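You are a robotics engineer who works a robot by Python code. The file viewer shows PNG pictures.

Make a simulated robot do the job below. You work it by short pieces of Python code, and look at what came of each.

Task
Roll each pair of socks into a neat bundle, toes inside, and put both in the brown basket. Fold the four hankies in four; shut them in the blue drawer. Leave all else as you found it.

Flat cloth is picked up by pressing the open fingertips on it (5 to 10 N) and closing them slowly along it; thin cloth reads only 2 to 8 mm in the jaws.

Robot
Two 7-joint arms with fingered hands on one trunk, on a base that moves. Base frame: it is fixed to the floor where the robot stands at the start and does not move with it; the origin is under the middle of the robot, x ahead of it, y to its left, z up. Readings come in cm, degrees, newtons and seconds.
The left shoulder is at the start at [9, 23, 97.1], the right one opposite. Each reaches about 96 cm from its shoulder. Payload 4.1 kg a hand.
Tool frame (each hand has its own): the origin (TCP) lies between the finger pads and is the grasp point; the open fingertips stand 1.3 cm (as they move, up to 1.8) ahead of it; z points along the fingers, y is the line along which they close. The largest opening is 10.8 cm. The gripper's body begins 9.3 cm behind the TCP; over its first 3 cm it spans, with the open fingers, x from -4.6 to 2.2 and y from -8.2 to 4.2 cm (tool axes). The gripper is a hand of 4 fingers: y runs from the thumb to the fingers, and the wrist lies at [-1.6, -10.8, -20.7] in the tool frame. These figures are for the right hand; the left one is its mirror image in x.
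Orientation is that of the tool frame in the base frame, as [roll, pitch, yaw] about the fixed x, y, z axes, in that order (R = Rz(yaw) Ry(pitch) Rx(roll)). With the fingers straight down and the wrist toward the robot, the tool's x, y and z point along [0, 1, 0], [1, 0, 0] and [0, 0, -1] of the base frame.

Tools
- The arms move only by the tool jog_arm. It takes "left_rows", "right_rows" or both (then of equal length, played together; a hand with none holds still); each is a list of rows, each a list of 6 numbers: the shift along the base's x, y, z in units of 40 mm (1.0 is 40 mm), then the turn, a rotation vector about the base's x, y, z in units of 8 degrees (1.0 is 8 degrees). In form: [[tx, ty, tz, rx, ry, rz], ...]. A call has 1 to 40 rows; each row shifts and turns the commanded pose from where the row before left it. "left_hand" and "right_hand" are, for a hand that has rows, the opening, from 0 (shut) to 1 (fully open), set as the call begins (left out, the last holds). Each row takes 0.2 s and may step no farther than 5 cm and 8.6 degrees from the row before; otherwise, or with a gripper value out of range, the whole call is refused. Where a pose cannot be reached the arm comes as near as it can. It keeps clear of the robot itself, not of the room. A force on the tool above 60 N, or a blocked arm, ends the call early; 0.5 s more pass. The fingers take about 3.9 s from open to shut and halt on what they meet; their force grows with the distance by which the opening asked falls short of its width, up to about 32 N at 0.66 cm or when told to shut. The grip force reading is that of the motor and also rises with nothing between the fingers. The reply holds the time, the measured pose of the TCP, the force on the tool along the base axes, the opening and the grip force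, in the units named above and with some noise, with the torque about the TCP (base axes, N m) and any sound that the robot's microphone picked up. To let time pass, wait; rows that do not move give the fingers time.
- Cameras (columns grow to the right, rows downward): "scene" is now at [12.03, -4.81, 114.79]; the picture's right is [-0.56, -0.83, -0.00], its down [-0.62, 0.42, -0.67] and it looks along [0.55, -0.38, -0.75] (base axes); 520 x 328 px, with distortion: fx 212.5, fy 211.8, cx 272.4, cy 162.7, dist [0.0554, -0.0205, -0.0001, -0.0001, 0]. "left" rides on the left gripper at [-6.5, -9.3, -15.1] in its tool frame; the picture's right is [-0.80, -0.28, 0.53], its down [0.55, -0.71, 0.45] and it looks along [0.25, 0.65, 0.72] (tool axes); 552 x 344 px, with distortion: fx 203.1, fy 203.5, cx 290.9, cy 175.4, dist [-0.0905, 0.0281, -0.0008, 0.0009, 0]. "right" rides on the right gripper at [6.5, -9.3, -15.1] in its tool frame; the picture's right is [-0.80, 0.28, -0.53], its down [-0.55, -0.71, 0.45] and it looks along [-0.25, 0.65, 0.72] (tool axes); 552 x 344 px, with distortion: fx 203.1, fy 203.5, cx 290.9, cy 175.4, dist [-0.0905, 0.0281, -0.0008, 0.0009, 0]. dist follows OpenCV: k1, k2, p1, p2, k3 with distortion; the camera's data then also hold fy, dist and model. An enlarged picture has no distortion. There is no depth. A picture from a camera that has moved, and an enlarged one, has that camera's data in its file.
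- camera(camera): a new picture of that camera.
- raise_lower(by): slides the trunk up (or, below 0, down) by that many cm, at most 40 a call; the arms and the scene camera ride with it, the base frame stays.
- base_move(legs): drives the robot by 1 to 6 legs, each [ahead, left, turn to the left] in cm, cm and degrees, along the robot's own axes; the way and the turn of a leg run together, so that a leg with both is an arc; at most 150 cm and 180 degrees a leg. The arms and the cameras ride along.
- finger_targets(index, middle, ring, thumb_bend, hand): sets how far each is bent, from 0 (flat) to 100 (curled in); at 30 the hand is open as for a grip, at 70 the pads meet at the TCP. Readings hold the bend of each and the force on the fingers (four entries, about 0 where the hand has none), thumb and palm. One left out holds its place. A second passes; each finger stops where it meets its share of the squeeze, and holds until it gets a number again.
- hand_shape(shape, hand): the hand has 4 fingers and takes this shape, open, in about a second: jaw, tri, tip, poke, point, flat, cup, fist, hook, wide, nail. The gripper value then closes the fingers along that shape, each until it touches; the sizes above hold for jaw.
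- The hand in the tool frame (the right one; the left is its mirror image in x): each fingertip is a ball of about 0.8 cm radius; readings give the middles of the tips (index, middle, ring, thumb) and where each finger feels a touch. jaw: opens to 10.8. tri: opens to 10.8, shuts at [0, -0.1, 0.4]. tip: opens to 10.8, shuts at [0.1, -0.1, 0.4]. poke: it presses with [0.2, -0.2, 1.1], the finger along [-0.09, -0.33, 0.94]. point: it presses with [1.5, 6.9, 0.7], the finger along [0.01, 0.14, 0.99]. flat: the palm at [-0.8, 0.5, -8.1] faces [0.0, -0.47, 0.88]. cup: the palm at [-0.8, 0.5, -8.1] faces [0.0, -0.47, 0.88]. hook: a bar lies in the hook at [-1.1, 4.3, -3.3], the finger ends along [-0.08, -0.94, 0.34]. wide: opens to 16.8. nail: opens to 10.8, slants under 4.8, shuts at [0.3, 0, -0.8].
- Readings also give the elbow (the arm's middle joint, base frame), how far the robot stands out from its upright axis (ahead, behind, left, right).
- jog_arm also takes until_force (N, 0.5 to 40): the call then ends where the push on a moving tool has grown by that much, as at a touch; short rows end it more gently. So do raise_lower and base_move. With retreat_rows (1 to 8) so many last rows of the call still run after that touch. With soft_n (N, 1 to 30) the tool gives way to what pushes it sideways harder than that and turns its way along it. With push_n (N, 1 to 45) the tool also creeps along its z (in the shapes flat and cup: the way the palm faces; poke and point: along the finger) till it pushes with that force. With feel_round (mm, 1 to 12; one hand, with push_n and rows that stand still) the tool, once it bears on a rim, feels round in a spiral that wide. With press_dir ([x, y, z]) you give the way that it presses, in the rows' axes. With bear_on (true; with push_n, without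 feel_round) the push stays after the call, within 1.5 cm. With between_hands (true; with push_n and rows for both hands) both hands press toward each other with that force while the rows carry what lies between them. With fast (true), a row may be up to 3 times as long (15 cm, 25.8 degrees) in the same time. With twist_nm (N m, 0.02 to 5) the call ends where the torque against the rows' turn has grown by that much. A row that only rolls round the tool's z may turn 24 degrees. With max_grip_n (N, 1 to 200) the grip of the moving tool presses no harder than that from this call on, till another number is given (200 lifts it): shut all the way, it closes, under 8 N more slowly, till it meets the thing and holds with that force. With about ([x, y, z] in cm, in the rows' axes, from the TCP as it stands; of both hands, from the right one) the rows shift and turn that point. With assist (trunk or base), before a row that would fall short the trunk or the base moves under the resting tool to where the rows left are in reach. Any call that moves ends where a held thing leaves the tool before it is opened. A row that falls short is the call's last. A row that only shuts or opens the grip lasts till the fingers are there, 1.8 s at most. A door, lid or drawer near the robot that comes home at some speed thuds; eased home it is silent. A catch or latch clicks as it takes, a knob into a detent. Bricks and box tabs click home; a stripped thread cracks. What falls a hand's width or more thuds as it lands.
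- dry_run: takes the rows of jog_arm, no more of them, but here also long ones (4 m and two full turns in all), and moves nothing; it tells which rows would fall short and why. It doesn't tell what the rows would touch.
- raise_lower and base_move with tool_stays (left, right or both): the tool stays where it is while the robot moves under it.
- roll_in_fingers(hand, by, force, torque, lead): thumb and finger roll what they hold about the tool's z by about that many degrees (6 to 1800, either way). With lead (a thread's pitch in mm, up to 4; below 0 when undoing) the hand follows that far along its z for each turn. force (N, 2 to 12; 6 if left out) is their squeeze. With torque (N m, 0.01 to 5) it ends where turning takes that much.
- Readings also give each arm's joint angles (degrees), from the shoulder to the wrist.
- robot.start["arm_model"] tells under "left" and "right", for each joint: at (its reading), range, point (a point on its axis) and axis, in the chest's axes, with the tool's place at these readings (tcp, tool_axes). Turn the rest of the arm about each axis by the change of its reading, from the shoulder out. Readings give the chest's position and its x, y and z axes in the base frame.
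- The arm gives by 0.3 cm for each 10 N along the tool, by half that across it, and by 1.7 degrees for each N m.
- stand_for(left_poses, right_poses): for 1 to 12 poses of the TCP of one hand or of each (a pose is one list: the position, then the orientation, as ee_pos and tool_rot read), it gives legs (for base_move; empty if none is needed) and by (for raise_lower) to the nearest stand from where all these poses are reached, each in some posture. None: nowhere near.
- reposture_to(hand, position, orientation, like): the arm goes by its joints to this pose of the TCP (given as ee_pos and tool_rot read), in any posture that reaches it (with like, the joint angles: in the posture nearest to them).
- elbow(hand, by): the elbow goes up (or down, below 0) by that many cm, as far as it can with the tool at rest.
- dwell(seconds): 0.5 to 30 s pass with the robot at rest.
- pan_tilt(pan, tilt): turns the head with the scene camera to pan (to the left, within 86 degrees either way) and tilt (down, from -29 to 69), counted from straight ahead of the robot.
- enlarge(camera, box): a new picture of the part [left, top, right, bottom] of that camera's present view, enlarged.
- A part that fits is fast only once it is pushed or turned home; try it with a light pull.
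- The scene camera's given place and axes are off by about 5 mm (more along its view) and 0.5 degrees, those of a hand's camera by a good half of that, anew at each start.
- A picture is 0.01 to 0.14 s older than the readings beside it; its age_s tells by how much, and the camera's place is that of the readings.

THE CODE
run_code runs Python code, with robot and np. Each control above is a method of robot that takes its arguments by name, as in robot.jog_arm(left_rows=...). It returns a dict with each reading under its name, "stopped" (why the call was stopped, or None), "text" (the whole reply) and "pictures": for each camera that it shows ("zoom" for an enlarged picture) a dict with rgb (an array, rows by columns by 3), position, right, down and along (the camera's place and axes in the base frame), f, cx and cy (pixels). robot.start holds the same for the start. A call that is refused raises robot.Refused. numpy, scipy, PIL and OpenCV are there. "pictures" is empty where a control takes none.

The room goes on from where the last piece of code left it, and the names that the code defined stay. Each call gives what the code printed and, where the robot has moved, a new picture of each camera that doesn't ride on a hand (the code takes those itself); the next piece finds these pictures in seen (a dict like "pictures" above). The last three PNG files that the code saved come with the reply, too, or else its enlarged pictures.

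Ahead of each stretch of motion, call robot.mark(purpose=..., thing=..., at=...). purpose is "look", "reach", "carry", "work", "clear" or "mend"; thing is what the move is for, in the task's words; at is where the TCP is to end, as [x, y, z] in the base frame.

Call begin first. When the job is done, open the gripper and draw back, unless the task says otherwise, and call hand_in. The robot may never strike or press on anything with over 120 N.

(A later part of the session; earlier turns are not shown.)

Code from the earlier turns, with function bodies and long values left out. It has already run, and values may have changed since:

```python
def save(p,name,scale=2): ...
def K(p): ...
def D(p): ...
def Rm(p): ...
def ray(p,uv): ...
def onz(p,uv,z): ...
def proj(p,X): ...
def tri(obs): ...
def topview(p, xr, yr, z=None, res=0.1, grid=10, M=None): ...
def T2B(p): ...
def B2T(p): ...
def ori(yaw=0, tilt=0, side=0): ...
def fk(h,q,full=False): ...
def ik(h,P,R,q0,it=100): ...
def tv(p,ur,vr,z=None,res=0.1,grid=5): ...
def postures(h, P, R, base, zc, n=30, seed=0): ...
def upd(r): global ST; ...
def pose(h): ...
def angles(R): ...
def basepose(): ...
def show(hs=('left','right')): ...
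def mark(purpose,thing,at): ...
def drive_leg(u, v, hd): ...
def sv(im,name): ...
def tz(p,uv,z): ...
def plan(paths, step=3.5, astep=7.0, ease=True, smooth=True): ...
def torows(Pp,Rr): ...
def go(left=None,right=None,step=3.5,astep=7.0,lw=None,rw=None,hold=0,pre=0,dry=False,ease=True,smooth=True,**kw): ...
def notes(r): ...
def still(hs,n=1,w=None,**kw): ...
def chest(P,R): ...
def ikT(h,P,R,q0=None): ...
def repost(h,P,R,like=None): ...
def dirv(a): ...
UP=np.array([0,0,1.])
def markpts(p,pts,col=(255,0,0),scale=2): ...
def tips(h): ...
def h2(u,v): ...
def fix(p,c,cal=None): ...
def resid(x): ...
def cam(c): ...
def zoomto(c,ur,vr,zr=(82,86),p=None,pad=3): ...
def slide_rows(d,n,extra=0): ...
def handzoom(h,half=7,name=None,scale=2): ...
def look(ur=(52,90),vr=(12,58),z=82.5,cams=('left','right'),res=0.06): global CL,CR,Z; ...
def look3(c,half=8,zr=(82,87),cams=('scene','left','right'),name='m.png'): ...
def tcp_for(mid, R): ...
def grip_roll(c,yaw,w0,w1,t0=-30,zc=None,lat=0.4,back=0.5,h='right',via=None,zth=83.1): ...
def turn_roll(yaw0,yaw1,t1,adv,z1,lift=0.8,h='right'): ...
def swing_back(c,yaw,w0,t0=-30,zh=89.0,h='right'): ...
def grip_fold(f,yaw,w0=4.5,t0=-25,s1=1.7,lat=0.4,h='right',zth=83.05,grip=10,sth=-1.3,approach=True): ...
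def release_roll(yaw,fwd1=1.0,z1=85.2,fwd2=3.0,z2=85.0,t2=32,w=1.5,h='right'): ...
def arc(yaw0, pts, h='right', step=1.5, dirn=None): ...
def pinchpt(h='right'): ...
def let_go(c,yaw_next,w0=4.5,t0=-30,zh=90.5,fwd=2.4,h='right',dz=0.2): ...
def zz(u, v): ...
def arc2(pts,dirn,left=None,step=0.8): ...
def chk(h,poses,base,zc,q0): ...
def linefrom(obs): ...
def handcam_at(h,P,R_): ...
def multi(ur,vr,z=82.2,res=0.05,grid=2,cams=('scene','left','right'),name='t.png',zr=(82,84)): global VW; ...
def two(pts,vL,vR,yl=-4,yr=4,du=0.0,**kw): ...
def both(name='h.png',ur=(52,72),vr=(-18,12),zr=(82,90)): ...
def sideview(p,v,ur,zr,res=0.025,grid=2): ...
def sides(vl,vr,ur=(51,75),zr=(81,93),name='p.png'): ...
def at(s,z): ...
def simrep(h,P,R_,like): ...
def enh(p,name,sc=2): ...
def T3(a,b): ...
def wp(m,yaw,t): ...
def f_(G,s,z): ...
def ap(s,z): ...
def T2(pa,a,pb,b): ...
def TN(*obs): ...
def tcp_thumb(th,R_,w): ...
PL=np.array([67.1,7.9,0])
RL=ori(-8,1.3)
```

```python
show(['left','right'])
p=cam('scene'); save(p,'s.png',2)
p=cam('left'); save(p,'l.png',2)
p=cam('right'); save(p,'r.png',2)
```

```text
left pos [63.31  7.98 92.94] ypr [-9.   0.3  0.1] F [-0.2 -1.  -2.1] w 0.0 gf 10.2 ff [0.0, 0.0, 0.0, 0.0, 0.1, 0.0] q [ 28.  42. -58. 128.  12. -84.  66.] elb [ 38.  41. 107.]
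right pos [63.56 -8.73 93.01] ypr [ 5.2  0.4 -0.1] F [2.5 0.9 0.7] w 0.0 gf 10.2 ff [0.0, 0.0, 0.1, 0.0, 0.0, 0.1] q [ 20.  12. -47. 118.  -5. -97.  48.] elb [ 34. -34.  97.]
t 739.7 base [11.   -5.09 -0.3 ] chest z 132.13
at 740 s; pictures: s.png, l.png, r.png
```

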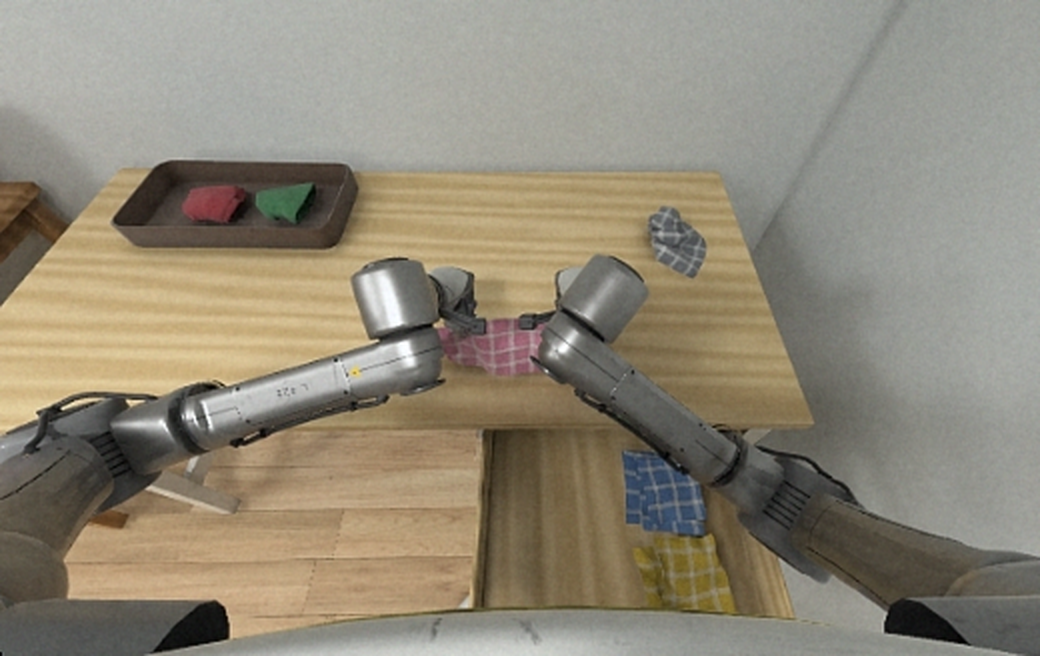

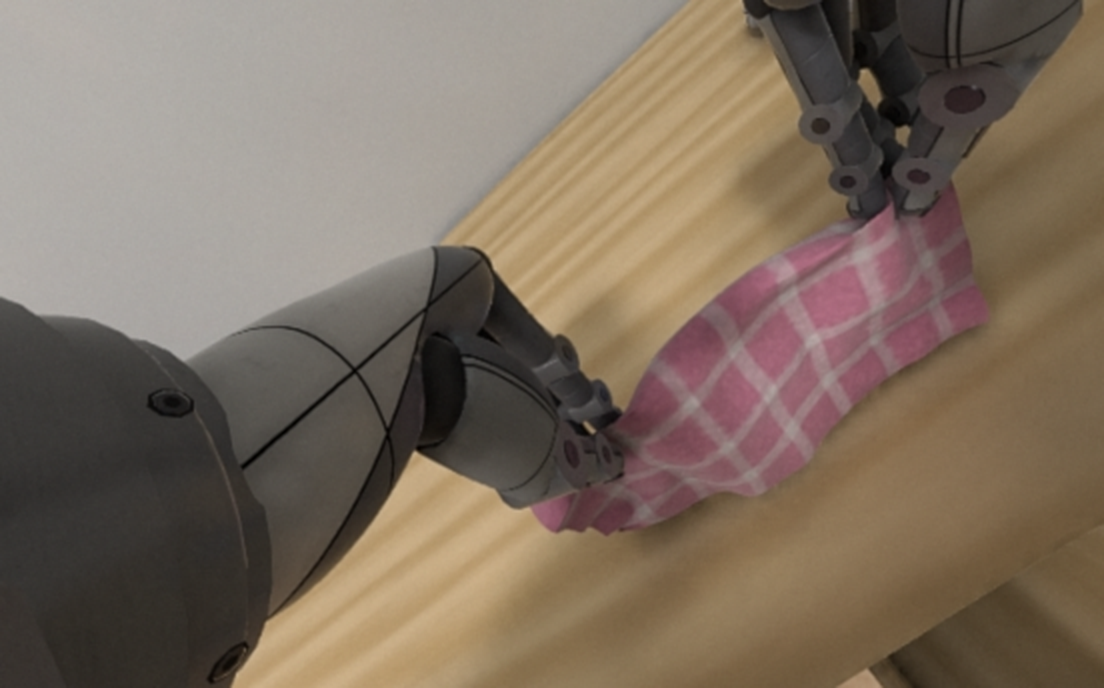

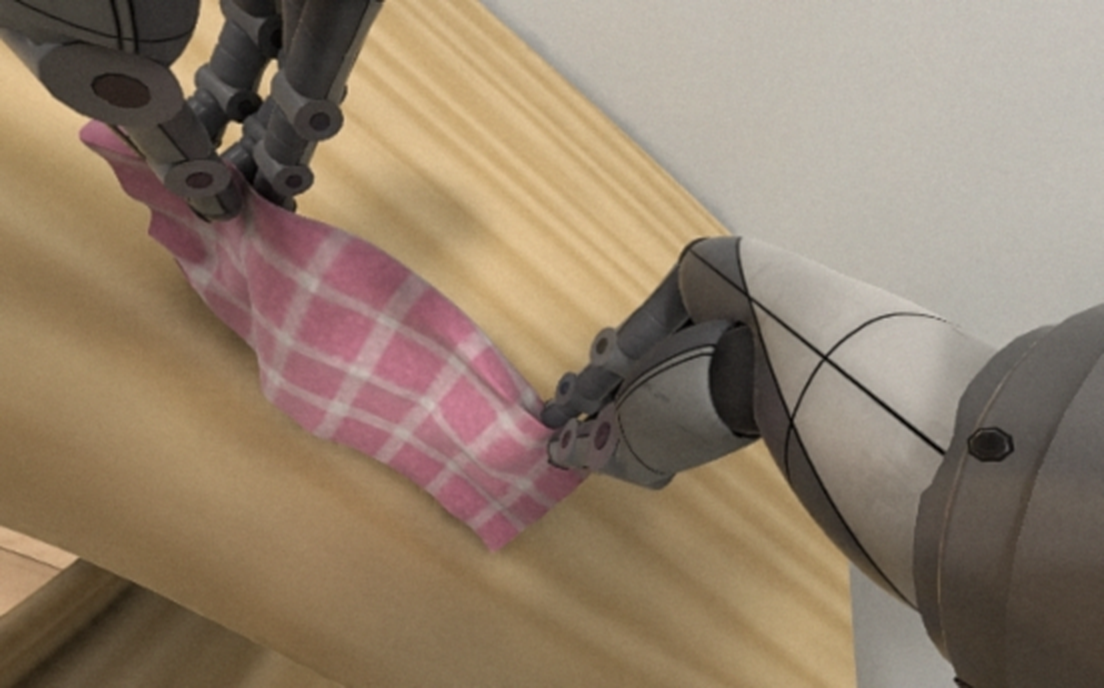

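```python
pts=[(66.2,92.8,1),(69.5,91.6,3),(72.8,89.4,5),(75.6,86.9,6),(78.2,84.9,6)]
L=[((u-0.1,8.1,z),ori(-7,t)) for u,z,t in pts]; R_=[((u+0.1,-8.8,z),ori(5,t)) for u,z,t in pts]
r=go(left=L,right=R_,dry=True,step=1.5)
if 'every row' in r['text']:
    mark('work','pink hankie',(78.2,8.1,84.9))
    go(left=L,right=R_,step=1.5)
    show(['left','right'])
    multi((58,86),(-18,18),res=0.06)
    p=cam('left'); save(p,'l.png',2)
    p=cam('right'); save(p,'r.png',2)
```

```text
13 rows; every row is in reach
left fingertips at the last pose, as now bent (base frame): [[77.3, -14.1, 84.4], [77.9, -12.4, 84.3], [78.4, -10.7, 84.9], [76.2, -12.7, 84.6]]
right fingertips at the last pose, as now bent (base frame): [[73.4, -28.5, 84.3], [73.0, -30.5, 84.2], [72.5, -32.1, 84.8], [72.0, -29.2, 84.6]]
  >> left joints allow a turn about the tool's z of: [110.0, -30.0]
  >> right joints allow a turn about the tool's z of: [30.0, -100.0]
left pos [78.1   8.04 84.9 ] ypr [-6.9  5.6 -0.1] F [-2.1 -1.7 -1.4] w 0.0 gf 9.9 ff [0.0, 0.0, 0.0, 0.0, 0.1, 0.0] q [ 40.  33. -58.  92.  24. -67.  57.] elb [ 45.  34. 108.]
right pos [78.25 -8.84 84.86] ypr [ 4.8  5.7 -0.1] F [ 0.8 -1.2  1.3] w 0.0 gf 10.4 ff [0.1, 0.1, 0.1, 0.0, 0.1, 0.0] q [ 37.  14. -47.  83.  12. -76.  51.] elb [ 44. -33. 103.]
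t 743.4 base [11.   -5.09 -0.3 ] chest z 132.13
at 743 s; pictures: scene, t.png, l.png, r.png
```

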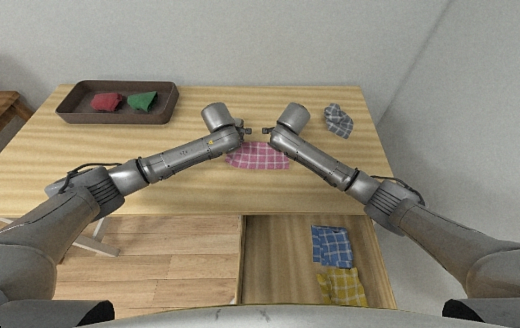

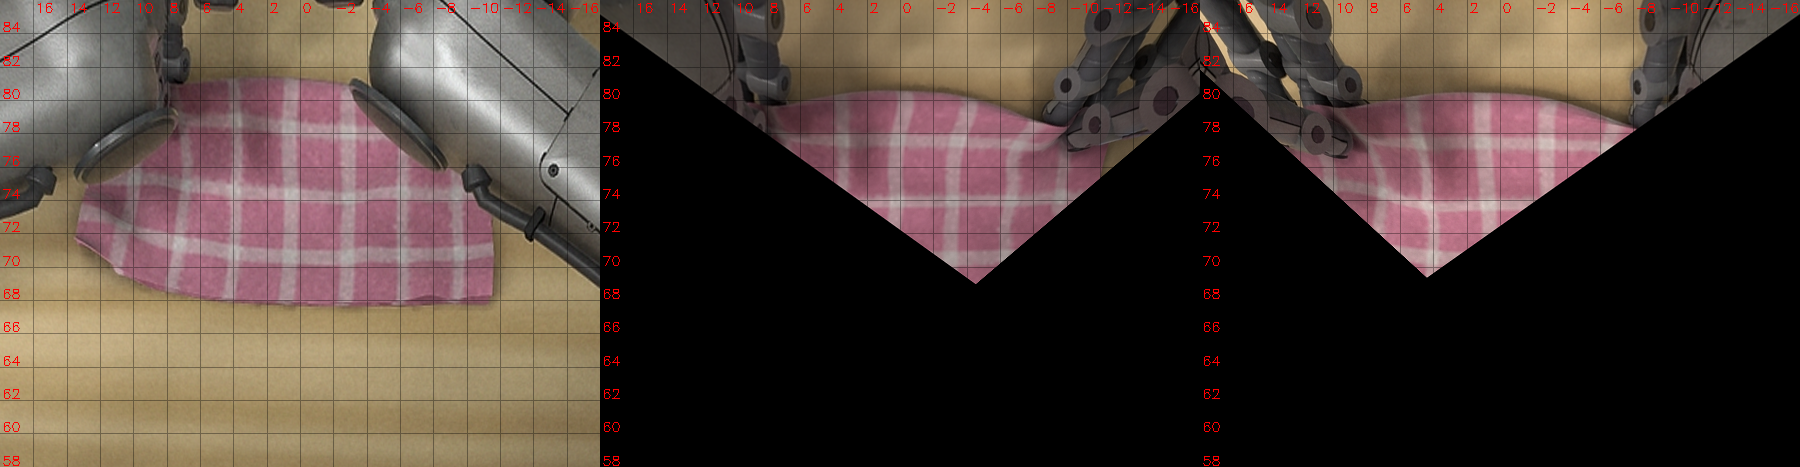

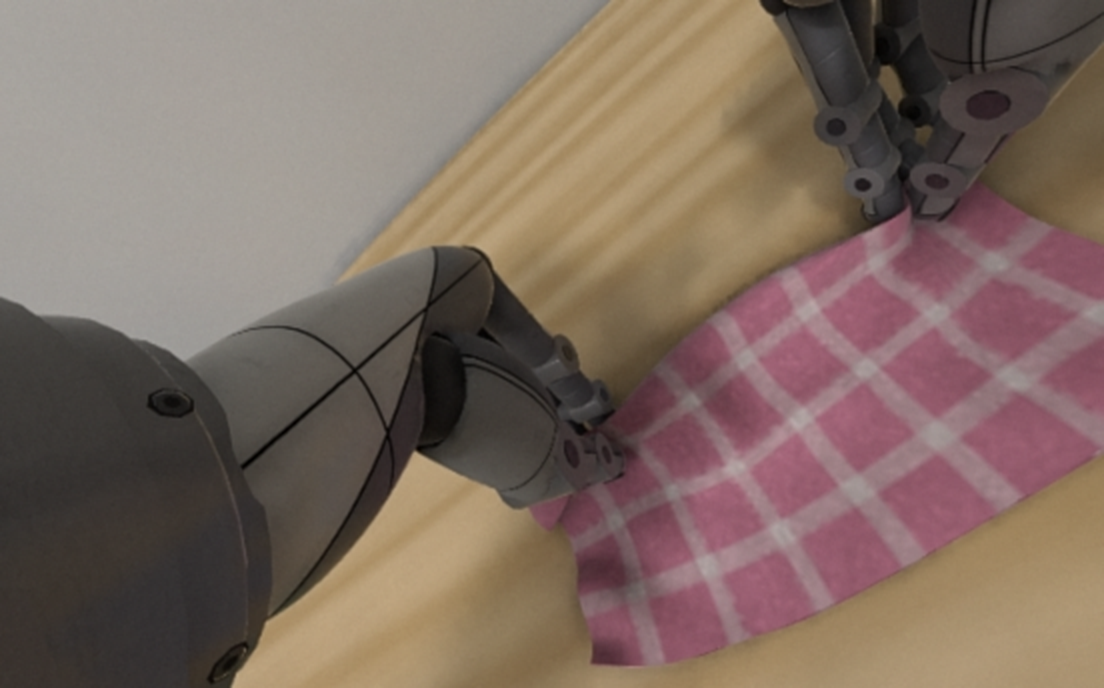

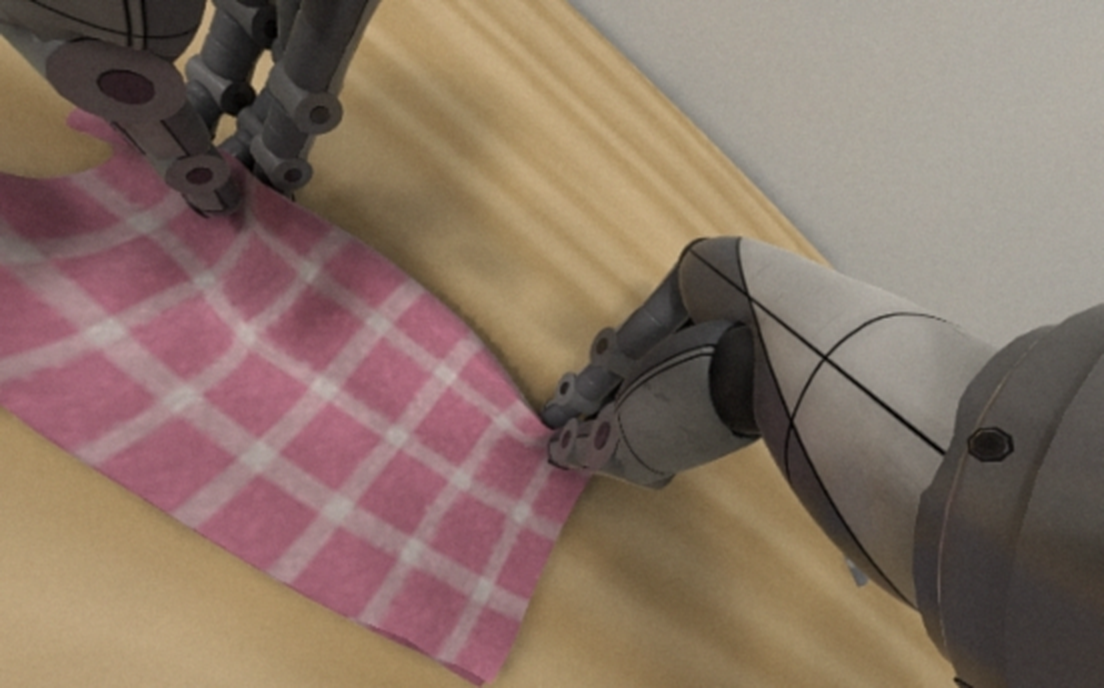

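```python
mark('clear','pink hankie',(80,8,93))
go(left=[((78.6,8.1,84.5),ori(-7,5))],right=[((78.8,-8.8,84.5),ori(5,5))],lw=2.8,rw=2.8,hold=3,step=0.5)
L=[((80.3,8.3,85.2),ori(-7,4)),((81.5,9,88.5),ori(-12,2)),((79,10,94),ori(-30,0))]
R_=[((80.5,-9.0,85.2),ori(5,4)),((81.7,-11,89),ori(5,2)),((78,-22,97),ori(2,-5))]
go(left=L,right=R_,step=2.5)
show(['left','right'])
multi((60,88),(-18,18),res=0.06)
z=zoomto('scene',(62,86),(-16,18)); enh(z,'z.png')
p=cam('left'); save(p,'l.png',2)
```

```text
>> left_mean force: [-2.21, -1.05, -0.75]
  >> right_mean force: [-0.21, -0.62, 0.61]
  >> left joints allow a turn about the tool's z of: [110.0, -30.0]
  >> right joints allow a turn about the tool's z of: [30.0, -100.0]
  >> left joints allow a turn about the tool's z of: [180.0, -140.0]
  >> right joints allow a turn about the tool's z of: [90.0, -230.0]
left pos [79.   10.   94.01] ypr [-30.2   0.3   0.2] F [ 0.5 -1.7 -0.6] w 2.92 gf 0.1 ff [0.0, 0.0, 0.1, 0.1, 0.0, 0.1] q [ 44.  45. -56. 102.  41. -58.  34.] elb [ 45.  40. 114.]
right pos [ 77.93 -21.92  97.03] ypr [ 2.  -5.   0.3] F [ 1.9 -0.2 -0.5] w 2.73 gf 0.0 ff [0.1, 0.0, 0.0, 0.0, 0.0, 0.1] q [ 31.  29. -37. 108.  13. -82.  48.] elb [ 41. -44. 104.]
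t 747.8 base [11.   -5.09 -0.3 ] chest z 132.06
at 748 s; pictures: scene, t.png, z.png, l.png
```

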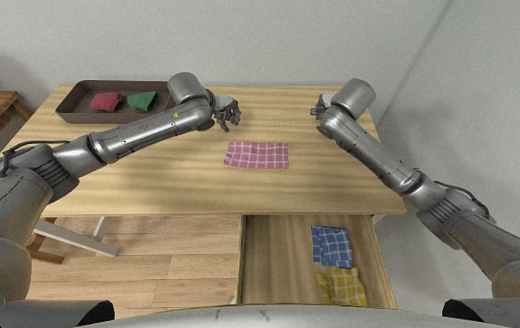

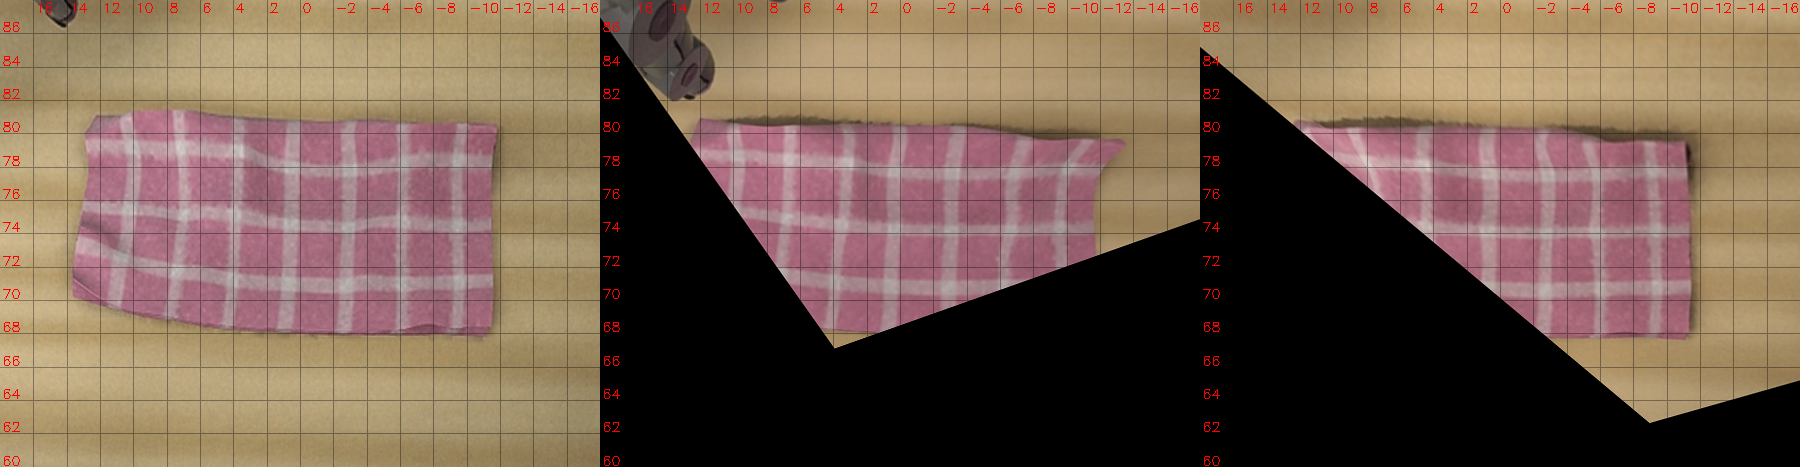

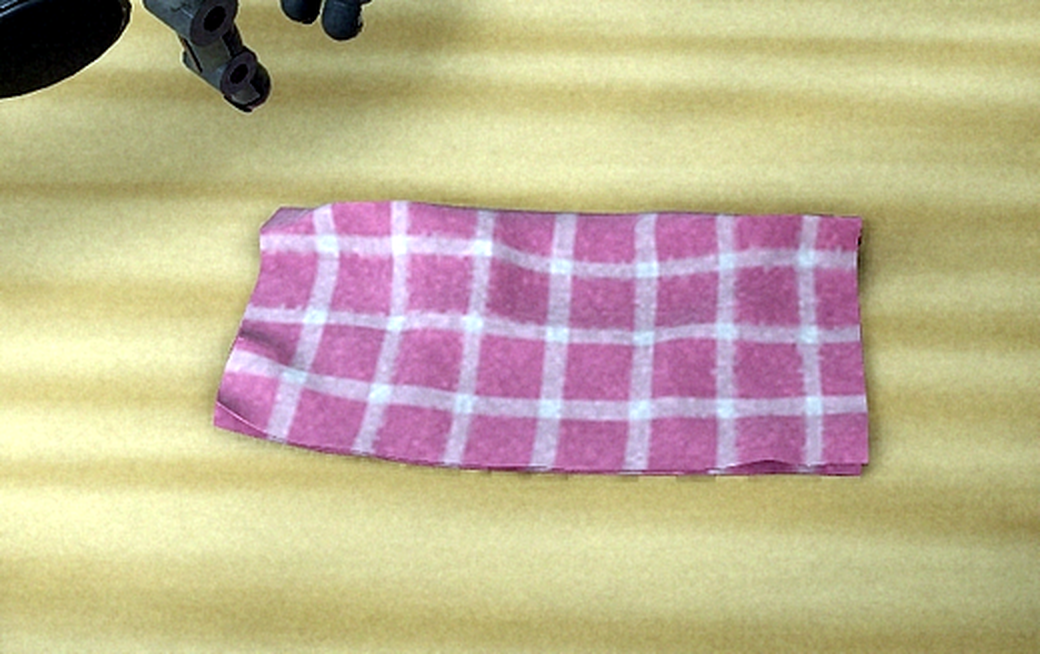

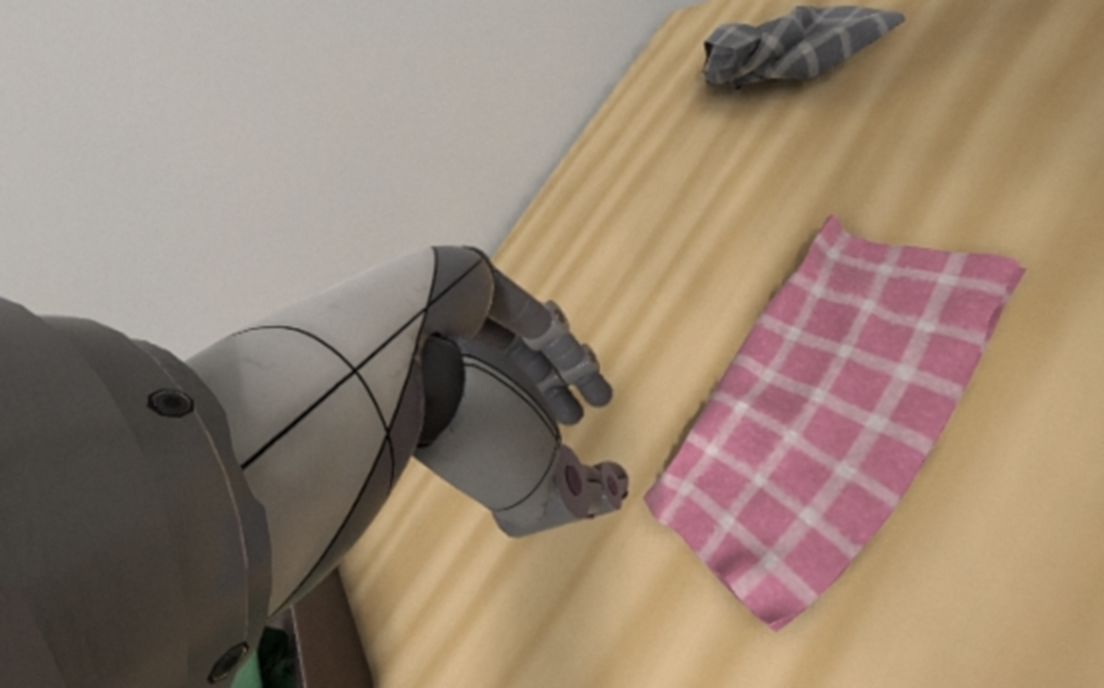

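```python
L=[((76,2,92.5),ori(-58,0)),((74,-7.5,88.5),ori(-84,0.5)),((73.6,-9.7,85.3),ori(-90,0.5))]
R_=[((76,-29,99),ori(1,-7)),((74,-33,100),ori(0,-9)),((73.5,-34,100),ori(0,-10))]
r=go(left=L,right=R_,dry=True,step=3)
if 'every row' in r['text']:
    mark('reach','pink hankie',(73.6,-9.7,83.7))
    go(left=L,right=R_,step=3,lw=3.6)
    show(['left','right']); print(tips('left'))
    multi((62,86),(-18,6),res=0.05,cams=('scene','left'))
    p=cam('left'); save(p,'l.png',2)
    G1=zoomto('right',(82,102),(-44,-25),(82,88)); enh(G1,'r.png')
```

```text
11 rows; every row is in reach
left fingertips at the last pose, as now bent (base frame): [[66.8, -31.0, 84.9], [68.6, -31.5, 84.9], [70.3, -32.0, 85.3], [68.9, -27.0, 85.0]]
right fingertips at the last pose, as now bent (base frame): [[64.0, -52.3, 100.0], [63.6, -54.1, 99.9], [63.0, -55.7, 100.3], [59.6, -52.1, 99.3]]
  >> left joints allow a turn about the tool's z of: [50.0, -150.0]
  >> right joints allow a turn about the tool's z of: [100.0, -240.0]
left pos [73.59 -9.67 85.26] ypr [-89.7   0.2  -0.1] F [-0.2 -2.5 -0.2] w 3.59 gf 0.1 ff [0.1, 0.0, 0.0, 0.1, 0.0, 0.0] q [ 57.  25. -70.  80.  83. -49. -35.] elb [ 53.  26. 115.]
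right pos [ 73.48 -34.04  99.95] ypr [  0.1 -10.3  -0.1] F [1.  0.7 0.6] w 2.73 gf 0.0 ff [0.0, 0.0, 0.1, 0.0, 0.0, 0.0] q [ 19.  42. -26. 121.  16. -77.  46.] elb [ 33. -53. 105.]
t 751.0 base [11.   -5.09 -0.3 ] chest z 132.03
[[ 72.69 -12.22  84.84]
 [ 74.6  -12.3   84.82]
 [ 76.38 -12.29  85.23]
 [ 73.8   -7.1   85.01]]
at 751 s; pictures: scene, t.png, l.png, r.png
```

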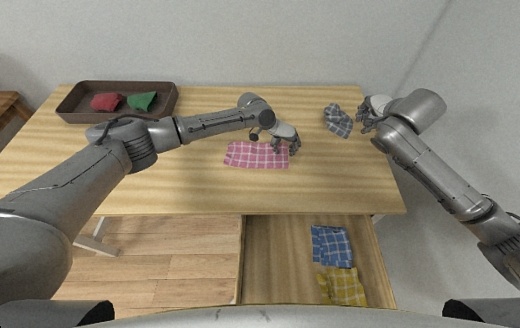

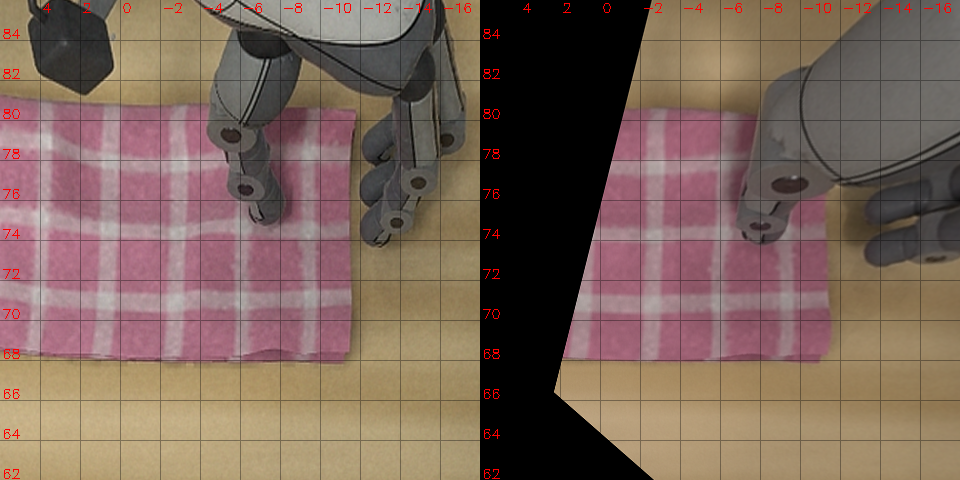

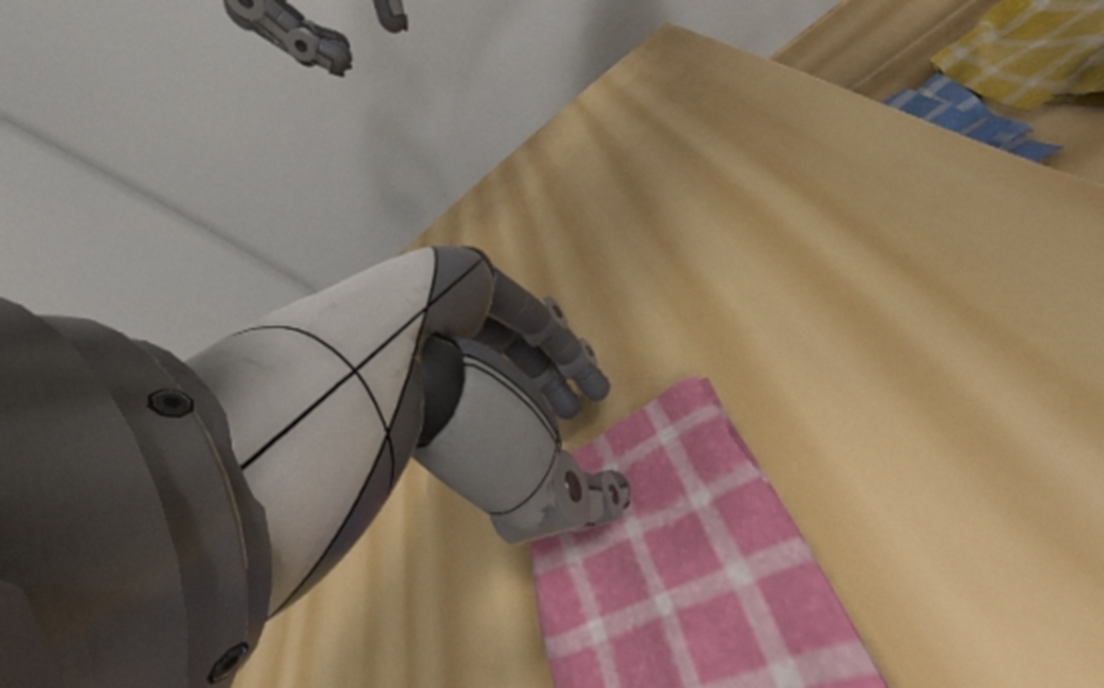

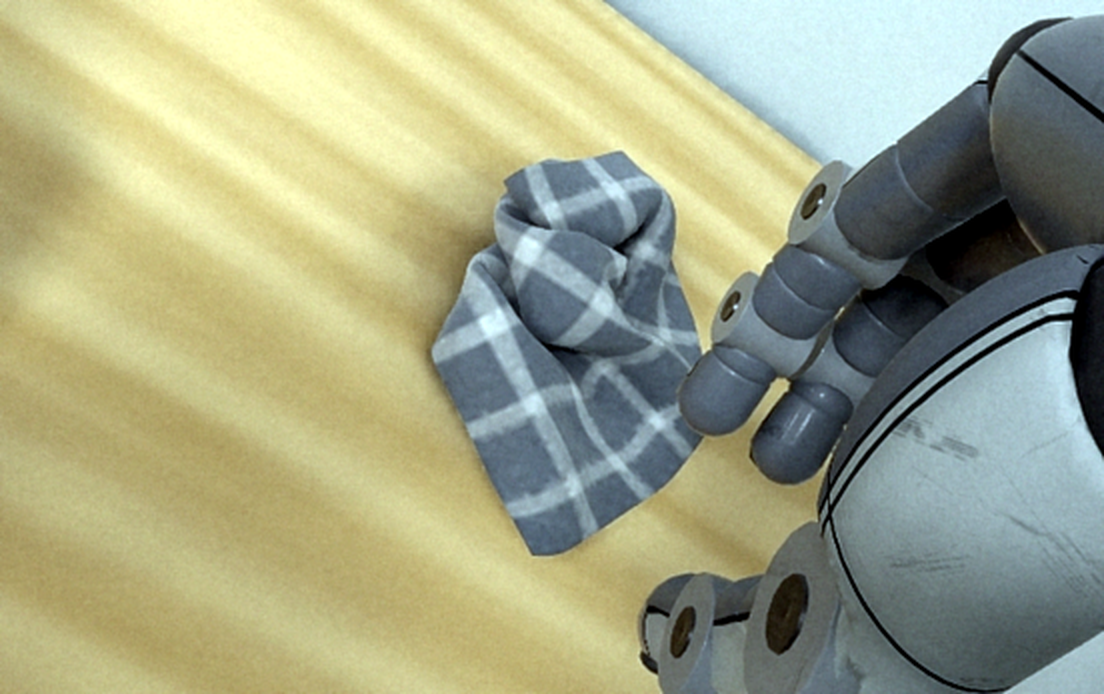

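```python
go(left=[((73.6,-9.8,83.7),ori(-90,0.6))],lw=3.8,step=1.0)
still(['left'],5,push_n=7); show(['left'])
r=upd(robot.jog_arm(left_rows=slide_rows(1.3*dirv(90),6,3),left_hand=0,push_n=7,max_grip_n=10)); notes(r); show(['left'])
mark('work','pink hankie',(75,10.5,85.3))
P,_=pose('left')
go(left=[((73.7,P[1]+1.2,85.2),ori(-90,-2)),((73.8,P[1]+3,86.8),ori(-90.5,-5))],step=1.2)
show(['left'])
z=zoomto('scene',(62,86),(-16,18)); enh(z,'z.png')
p=cam('left'); save(p,'l.png',2)
```

```text
>> left joints allow a turn about the tool's z of: [50.0, -150.0]
  >> left_mean force: [-1.31, -0.77, 4.25]
  >> left_touch: [[-1.25, 2.79, 1.25], -, -, -]
  >> right_mean force: [1.26, 0.3, 0.54]
  >> left joints allow a turn about the tool's z of: [40.0, -140.0]
left pos [73.65 -9.91 83.21] ypr [-90.2   0.4  -0.1] F [-1.8 -1.4  6.9] w 3.86 gf 0.0 ff [4.1, 0.3, 0.1, 0.1, 0.0, 0.0] q [ 57.  22. -70.  76.  83. -49. -38.] elb [ 52.  25. 114.]
t 753.5 base [11.   -5.09 -0.3 ] chest z 132.04
  >> left_mean force: [-0.7, -3.71, 7.06]
  >> right_mean force: [1.33, 0.09, 0.27]
  >> left joints allow a turn about the tool's z of: [50.0, -150.0]
left pos [73.66 -8.63 83.23] ypr [-90.3   0.6   0.2] F [ 1.1 -0.4  8.1] w 0.16 gf 10.6 ff [0.1, 0.2, 0.1, 0.1, 0.1, 0.0] q [ 56.  24. -70.  77.  83. -49. -38.] elb [ 52.  26. 114.]
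t 755.8 base [11.   -5.09 -0.3 ] chest z 132.04
  >> left joints allow a turn about the tool's z of: [70.0, -170.0]
left pos [73.72 -5.52 86.44] ypr [-90.7  -5.1  -0.3] F [-1.  -2.5 -1.2] w 0.0 gf 10.3 ff [0.0, 0.1, 0.0, 0.0, 0.0, 0.0] q [ 54.  30. -65.  83.  90. -50. -43.] elb [ 51.  30. 114.]
t 757.5 base [11.   -5.09 -0.3 ] chest z 132.03
at 758 s; pictures: scene, z.png, l.png
```

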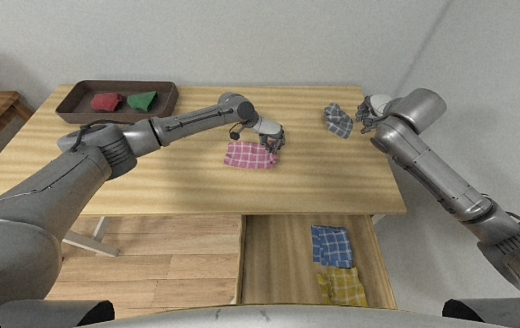

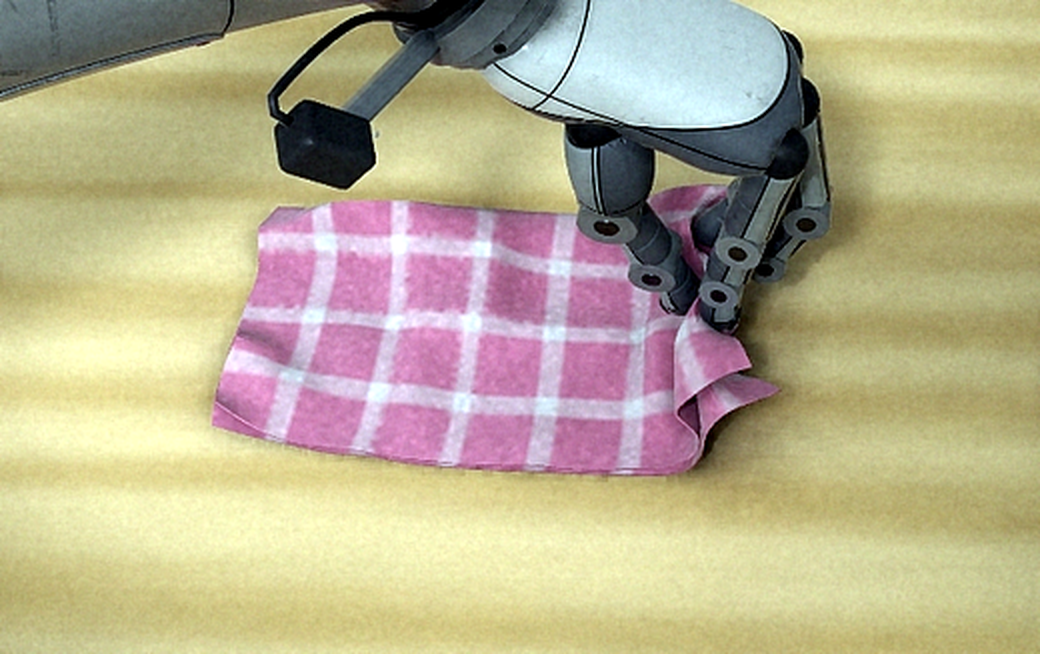

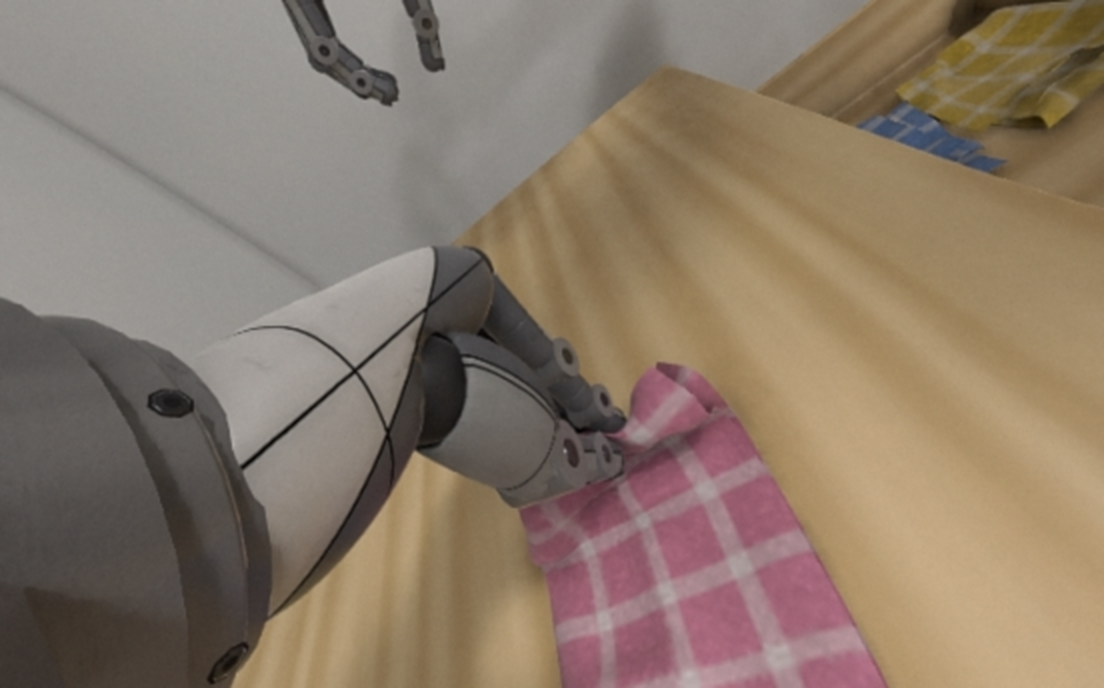

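```python
A=zoomto('scene',(66,82),(-12,-1),(82,88)); enh(A,'z.png')
B=zoomto('left',(67,78),(-10,-2),(82,87)); enh(B,'l.png')
p=cam('right'); save(p,'r.png',2)
```

```text
at 758 s; pictures: z.png, l.png, r.png
```

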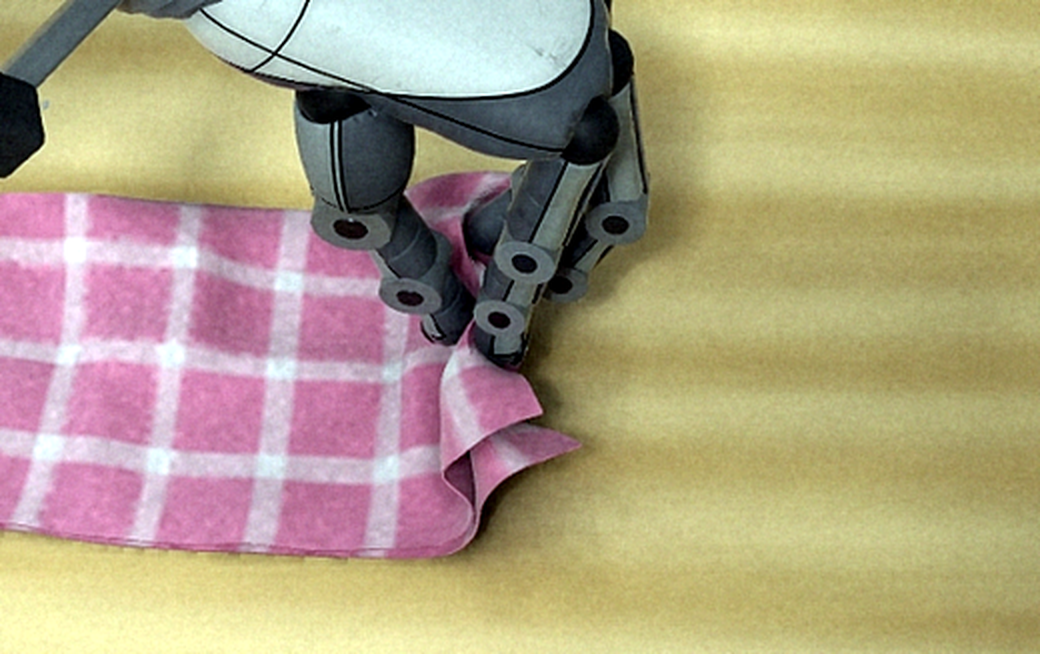

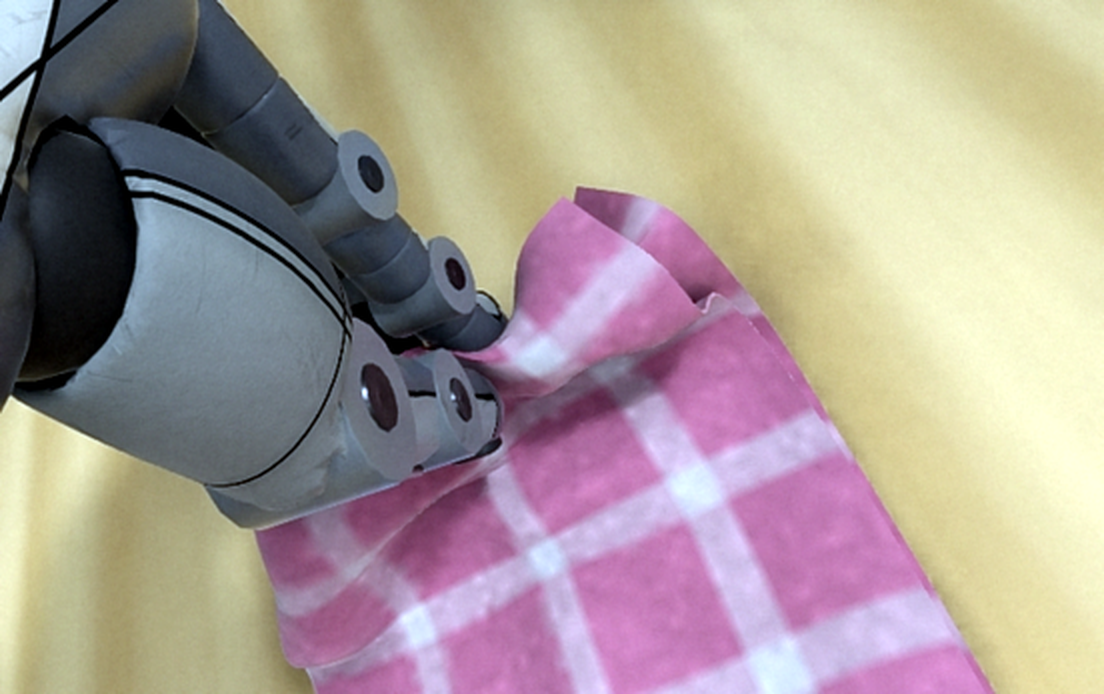

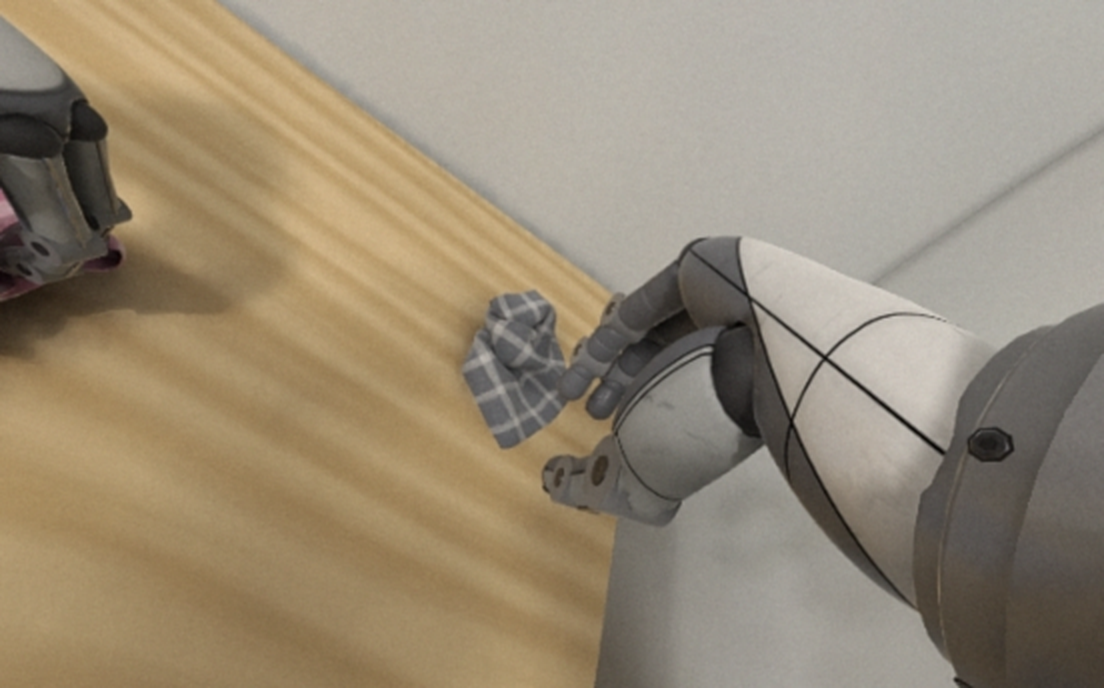

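```python
L=[((74.0,-1.5,90.0),ori(-91,-13)),((74.4,3,90.9),ori(-92,-22)),((74.8,8,88.6),ori(-94,-32)),((75.1,11.0,85.5),ori(-95,-40))]
r=go(left=L,dry=True,step=1.8)
if 'every row' in r['text']:
    go(left=L,step=1.8); show(['left'])
    A=zoomto('scene',(66,84),(-2,18),(82,88)); enh(A,'z.png')
    multi((62,86),(-6,18),res=0.05,cams=('scene','left'))
    p=cam('left'); save(p,'l.png',2)
```

```text
13 rows; every row is in reach
left fingertips at the last pose, as now bent (base frame): [[74.3, -9.7, 85.3], [75.9, -10.5, 85.5], [77.8, -10.6, 85.4], [75.5, -9.0, 84.4]]
  >> left joints allow a turn about the tool's z of: [0.0, -70.0]
left pos [75.23 11.05 85.5 ] ypr [-95.1 -40.1   0.3] F [-1.  -1.6 -0.3] w 0.0 gf 10.7 ff [0.0, 0.1, 0.1, 0.1, 0.0, 0.0] q [  45.   29.  -32.   39.  126.  -86. -104.] elb [ 48.  32. 111.]
t 760.6 base [11.   -5.09 -0.3 ] chest z 132.11
at 761 s; pictures: scene, z.png, t.png, l.png
```

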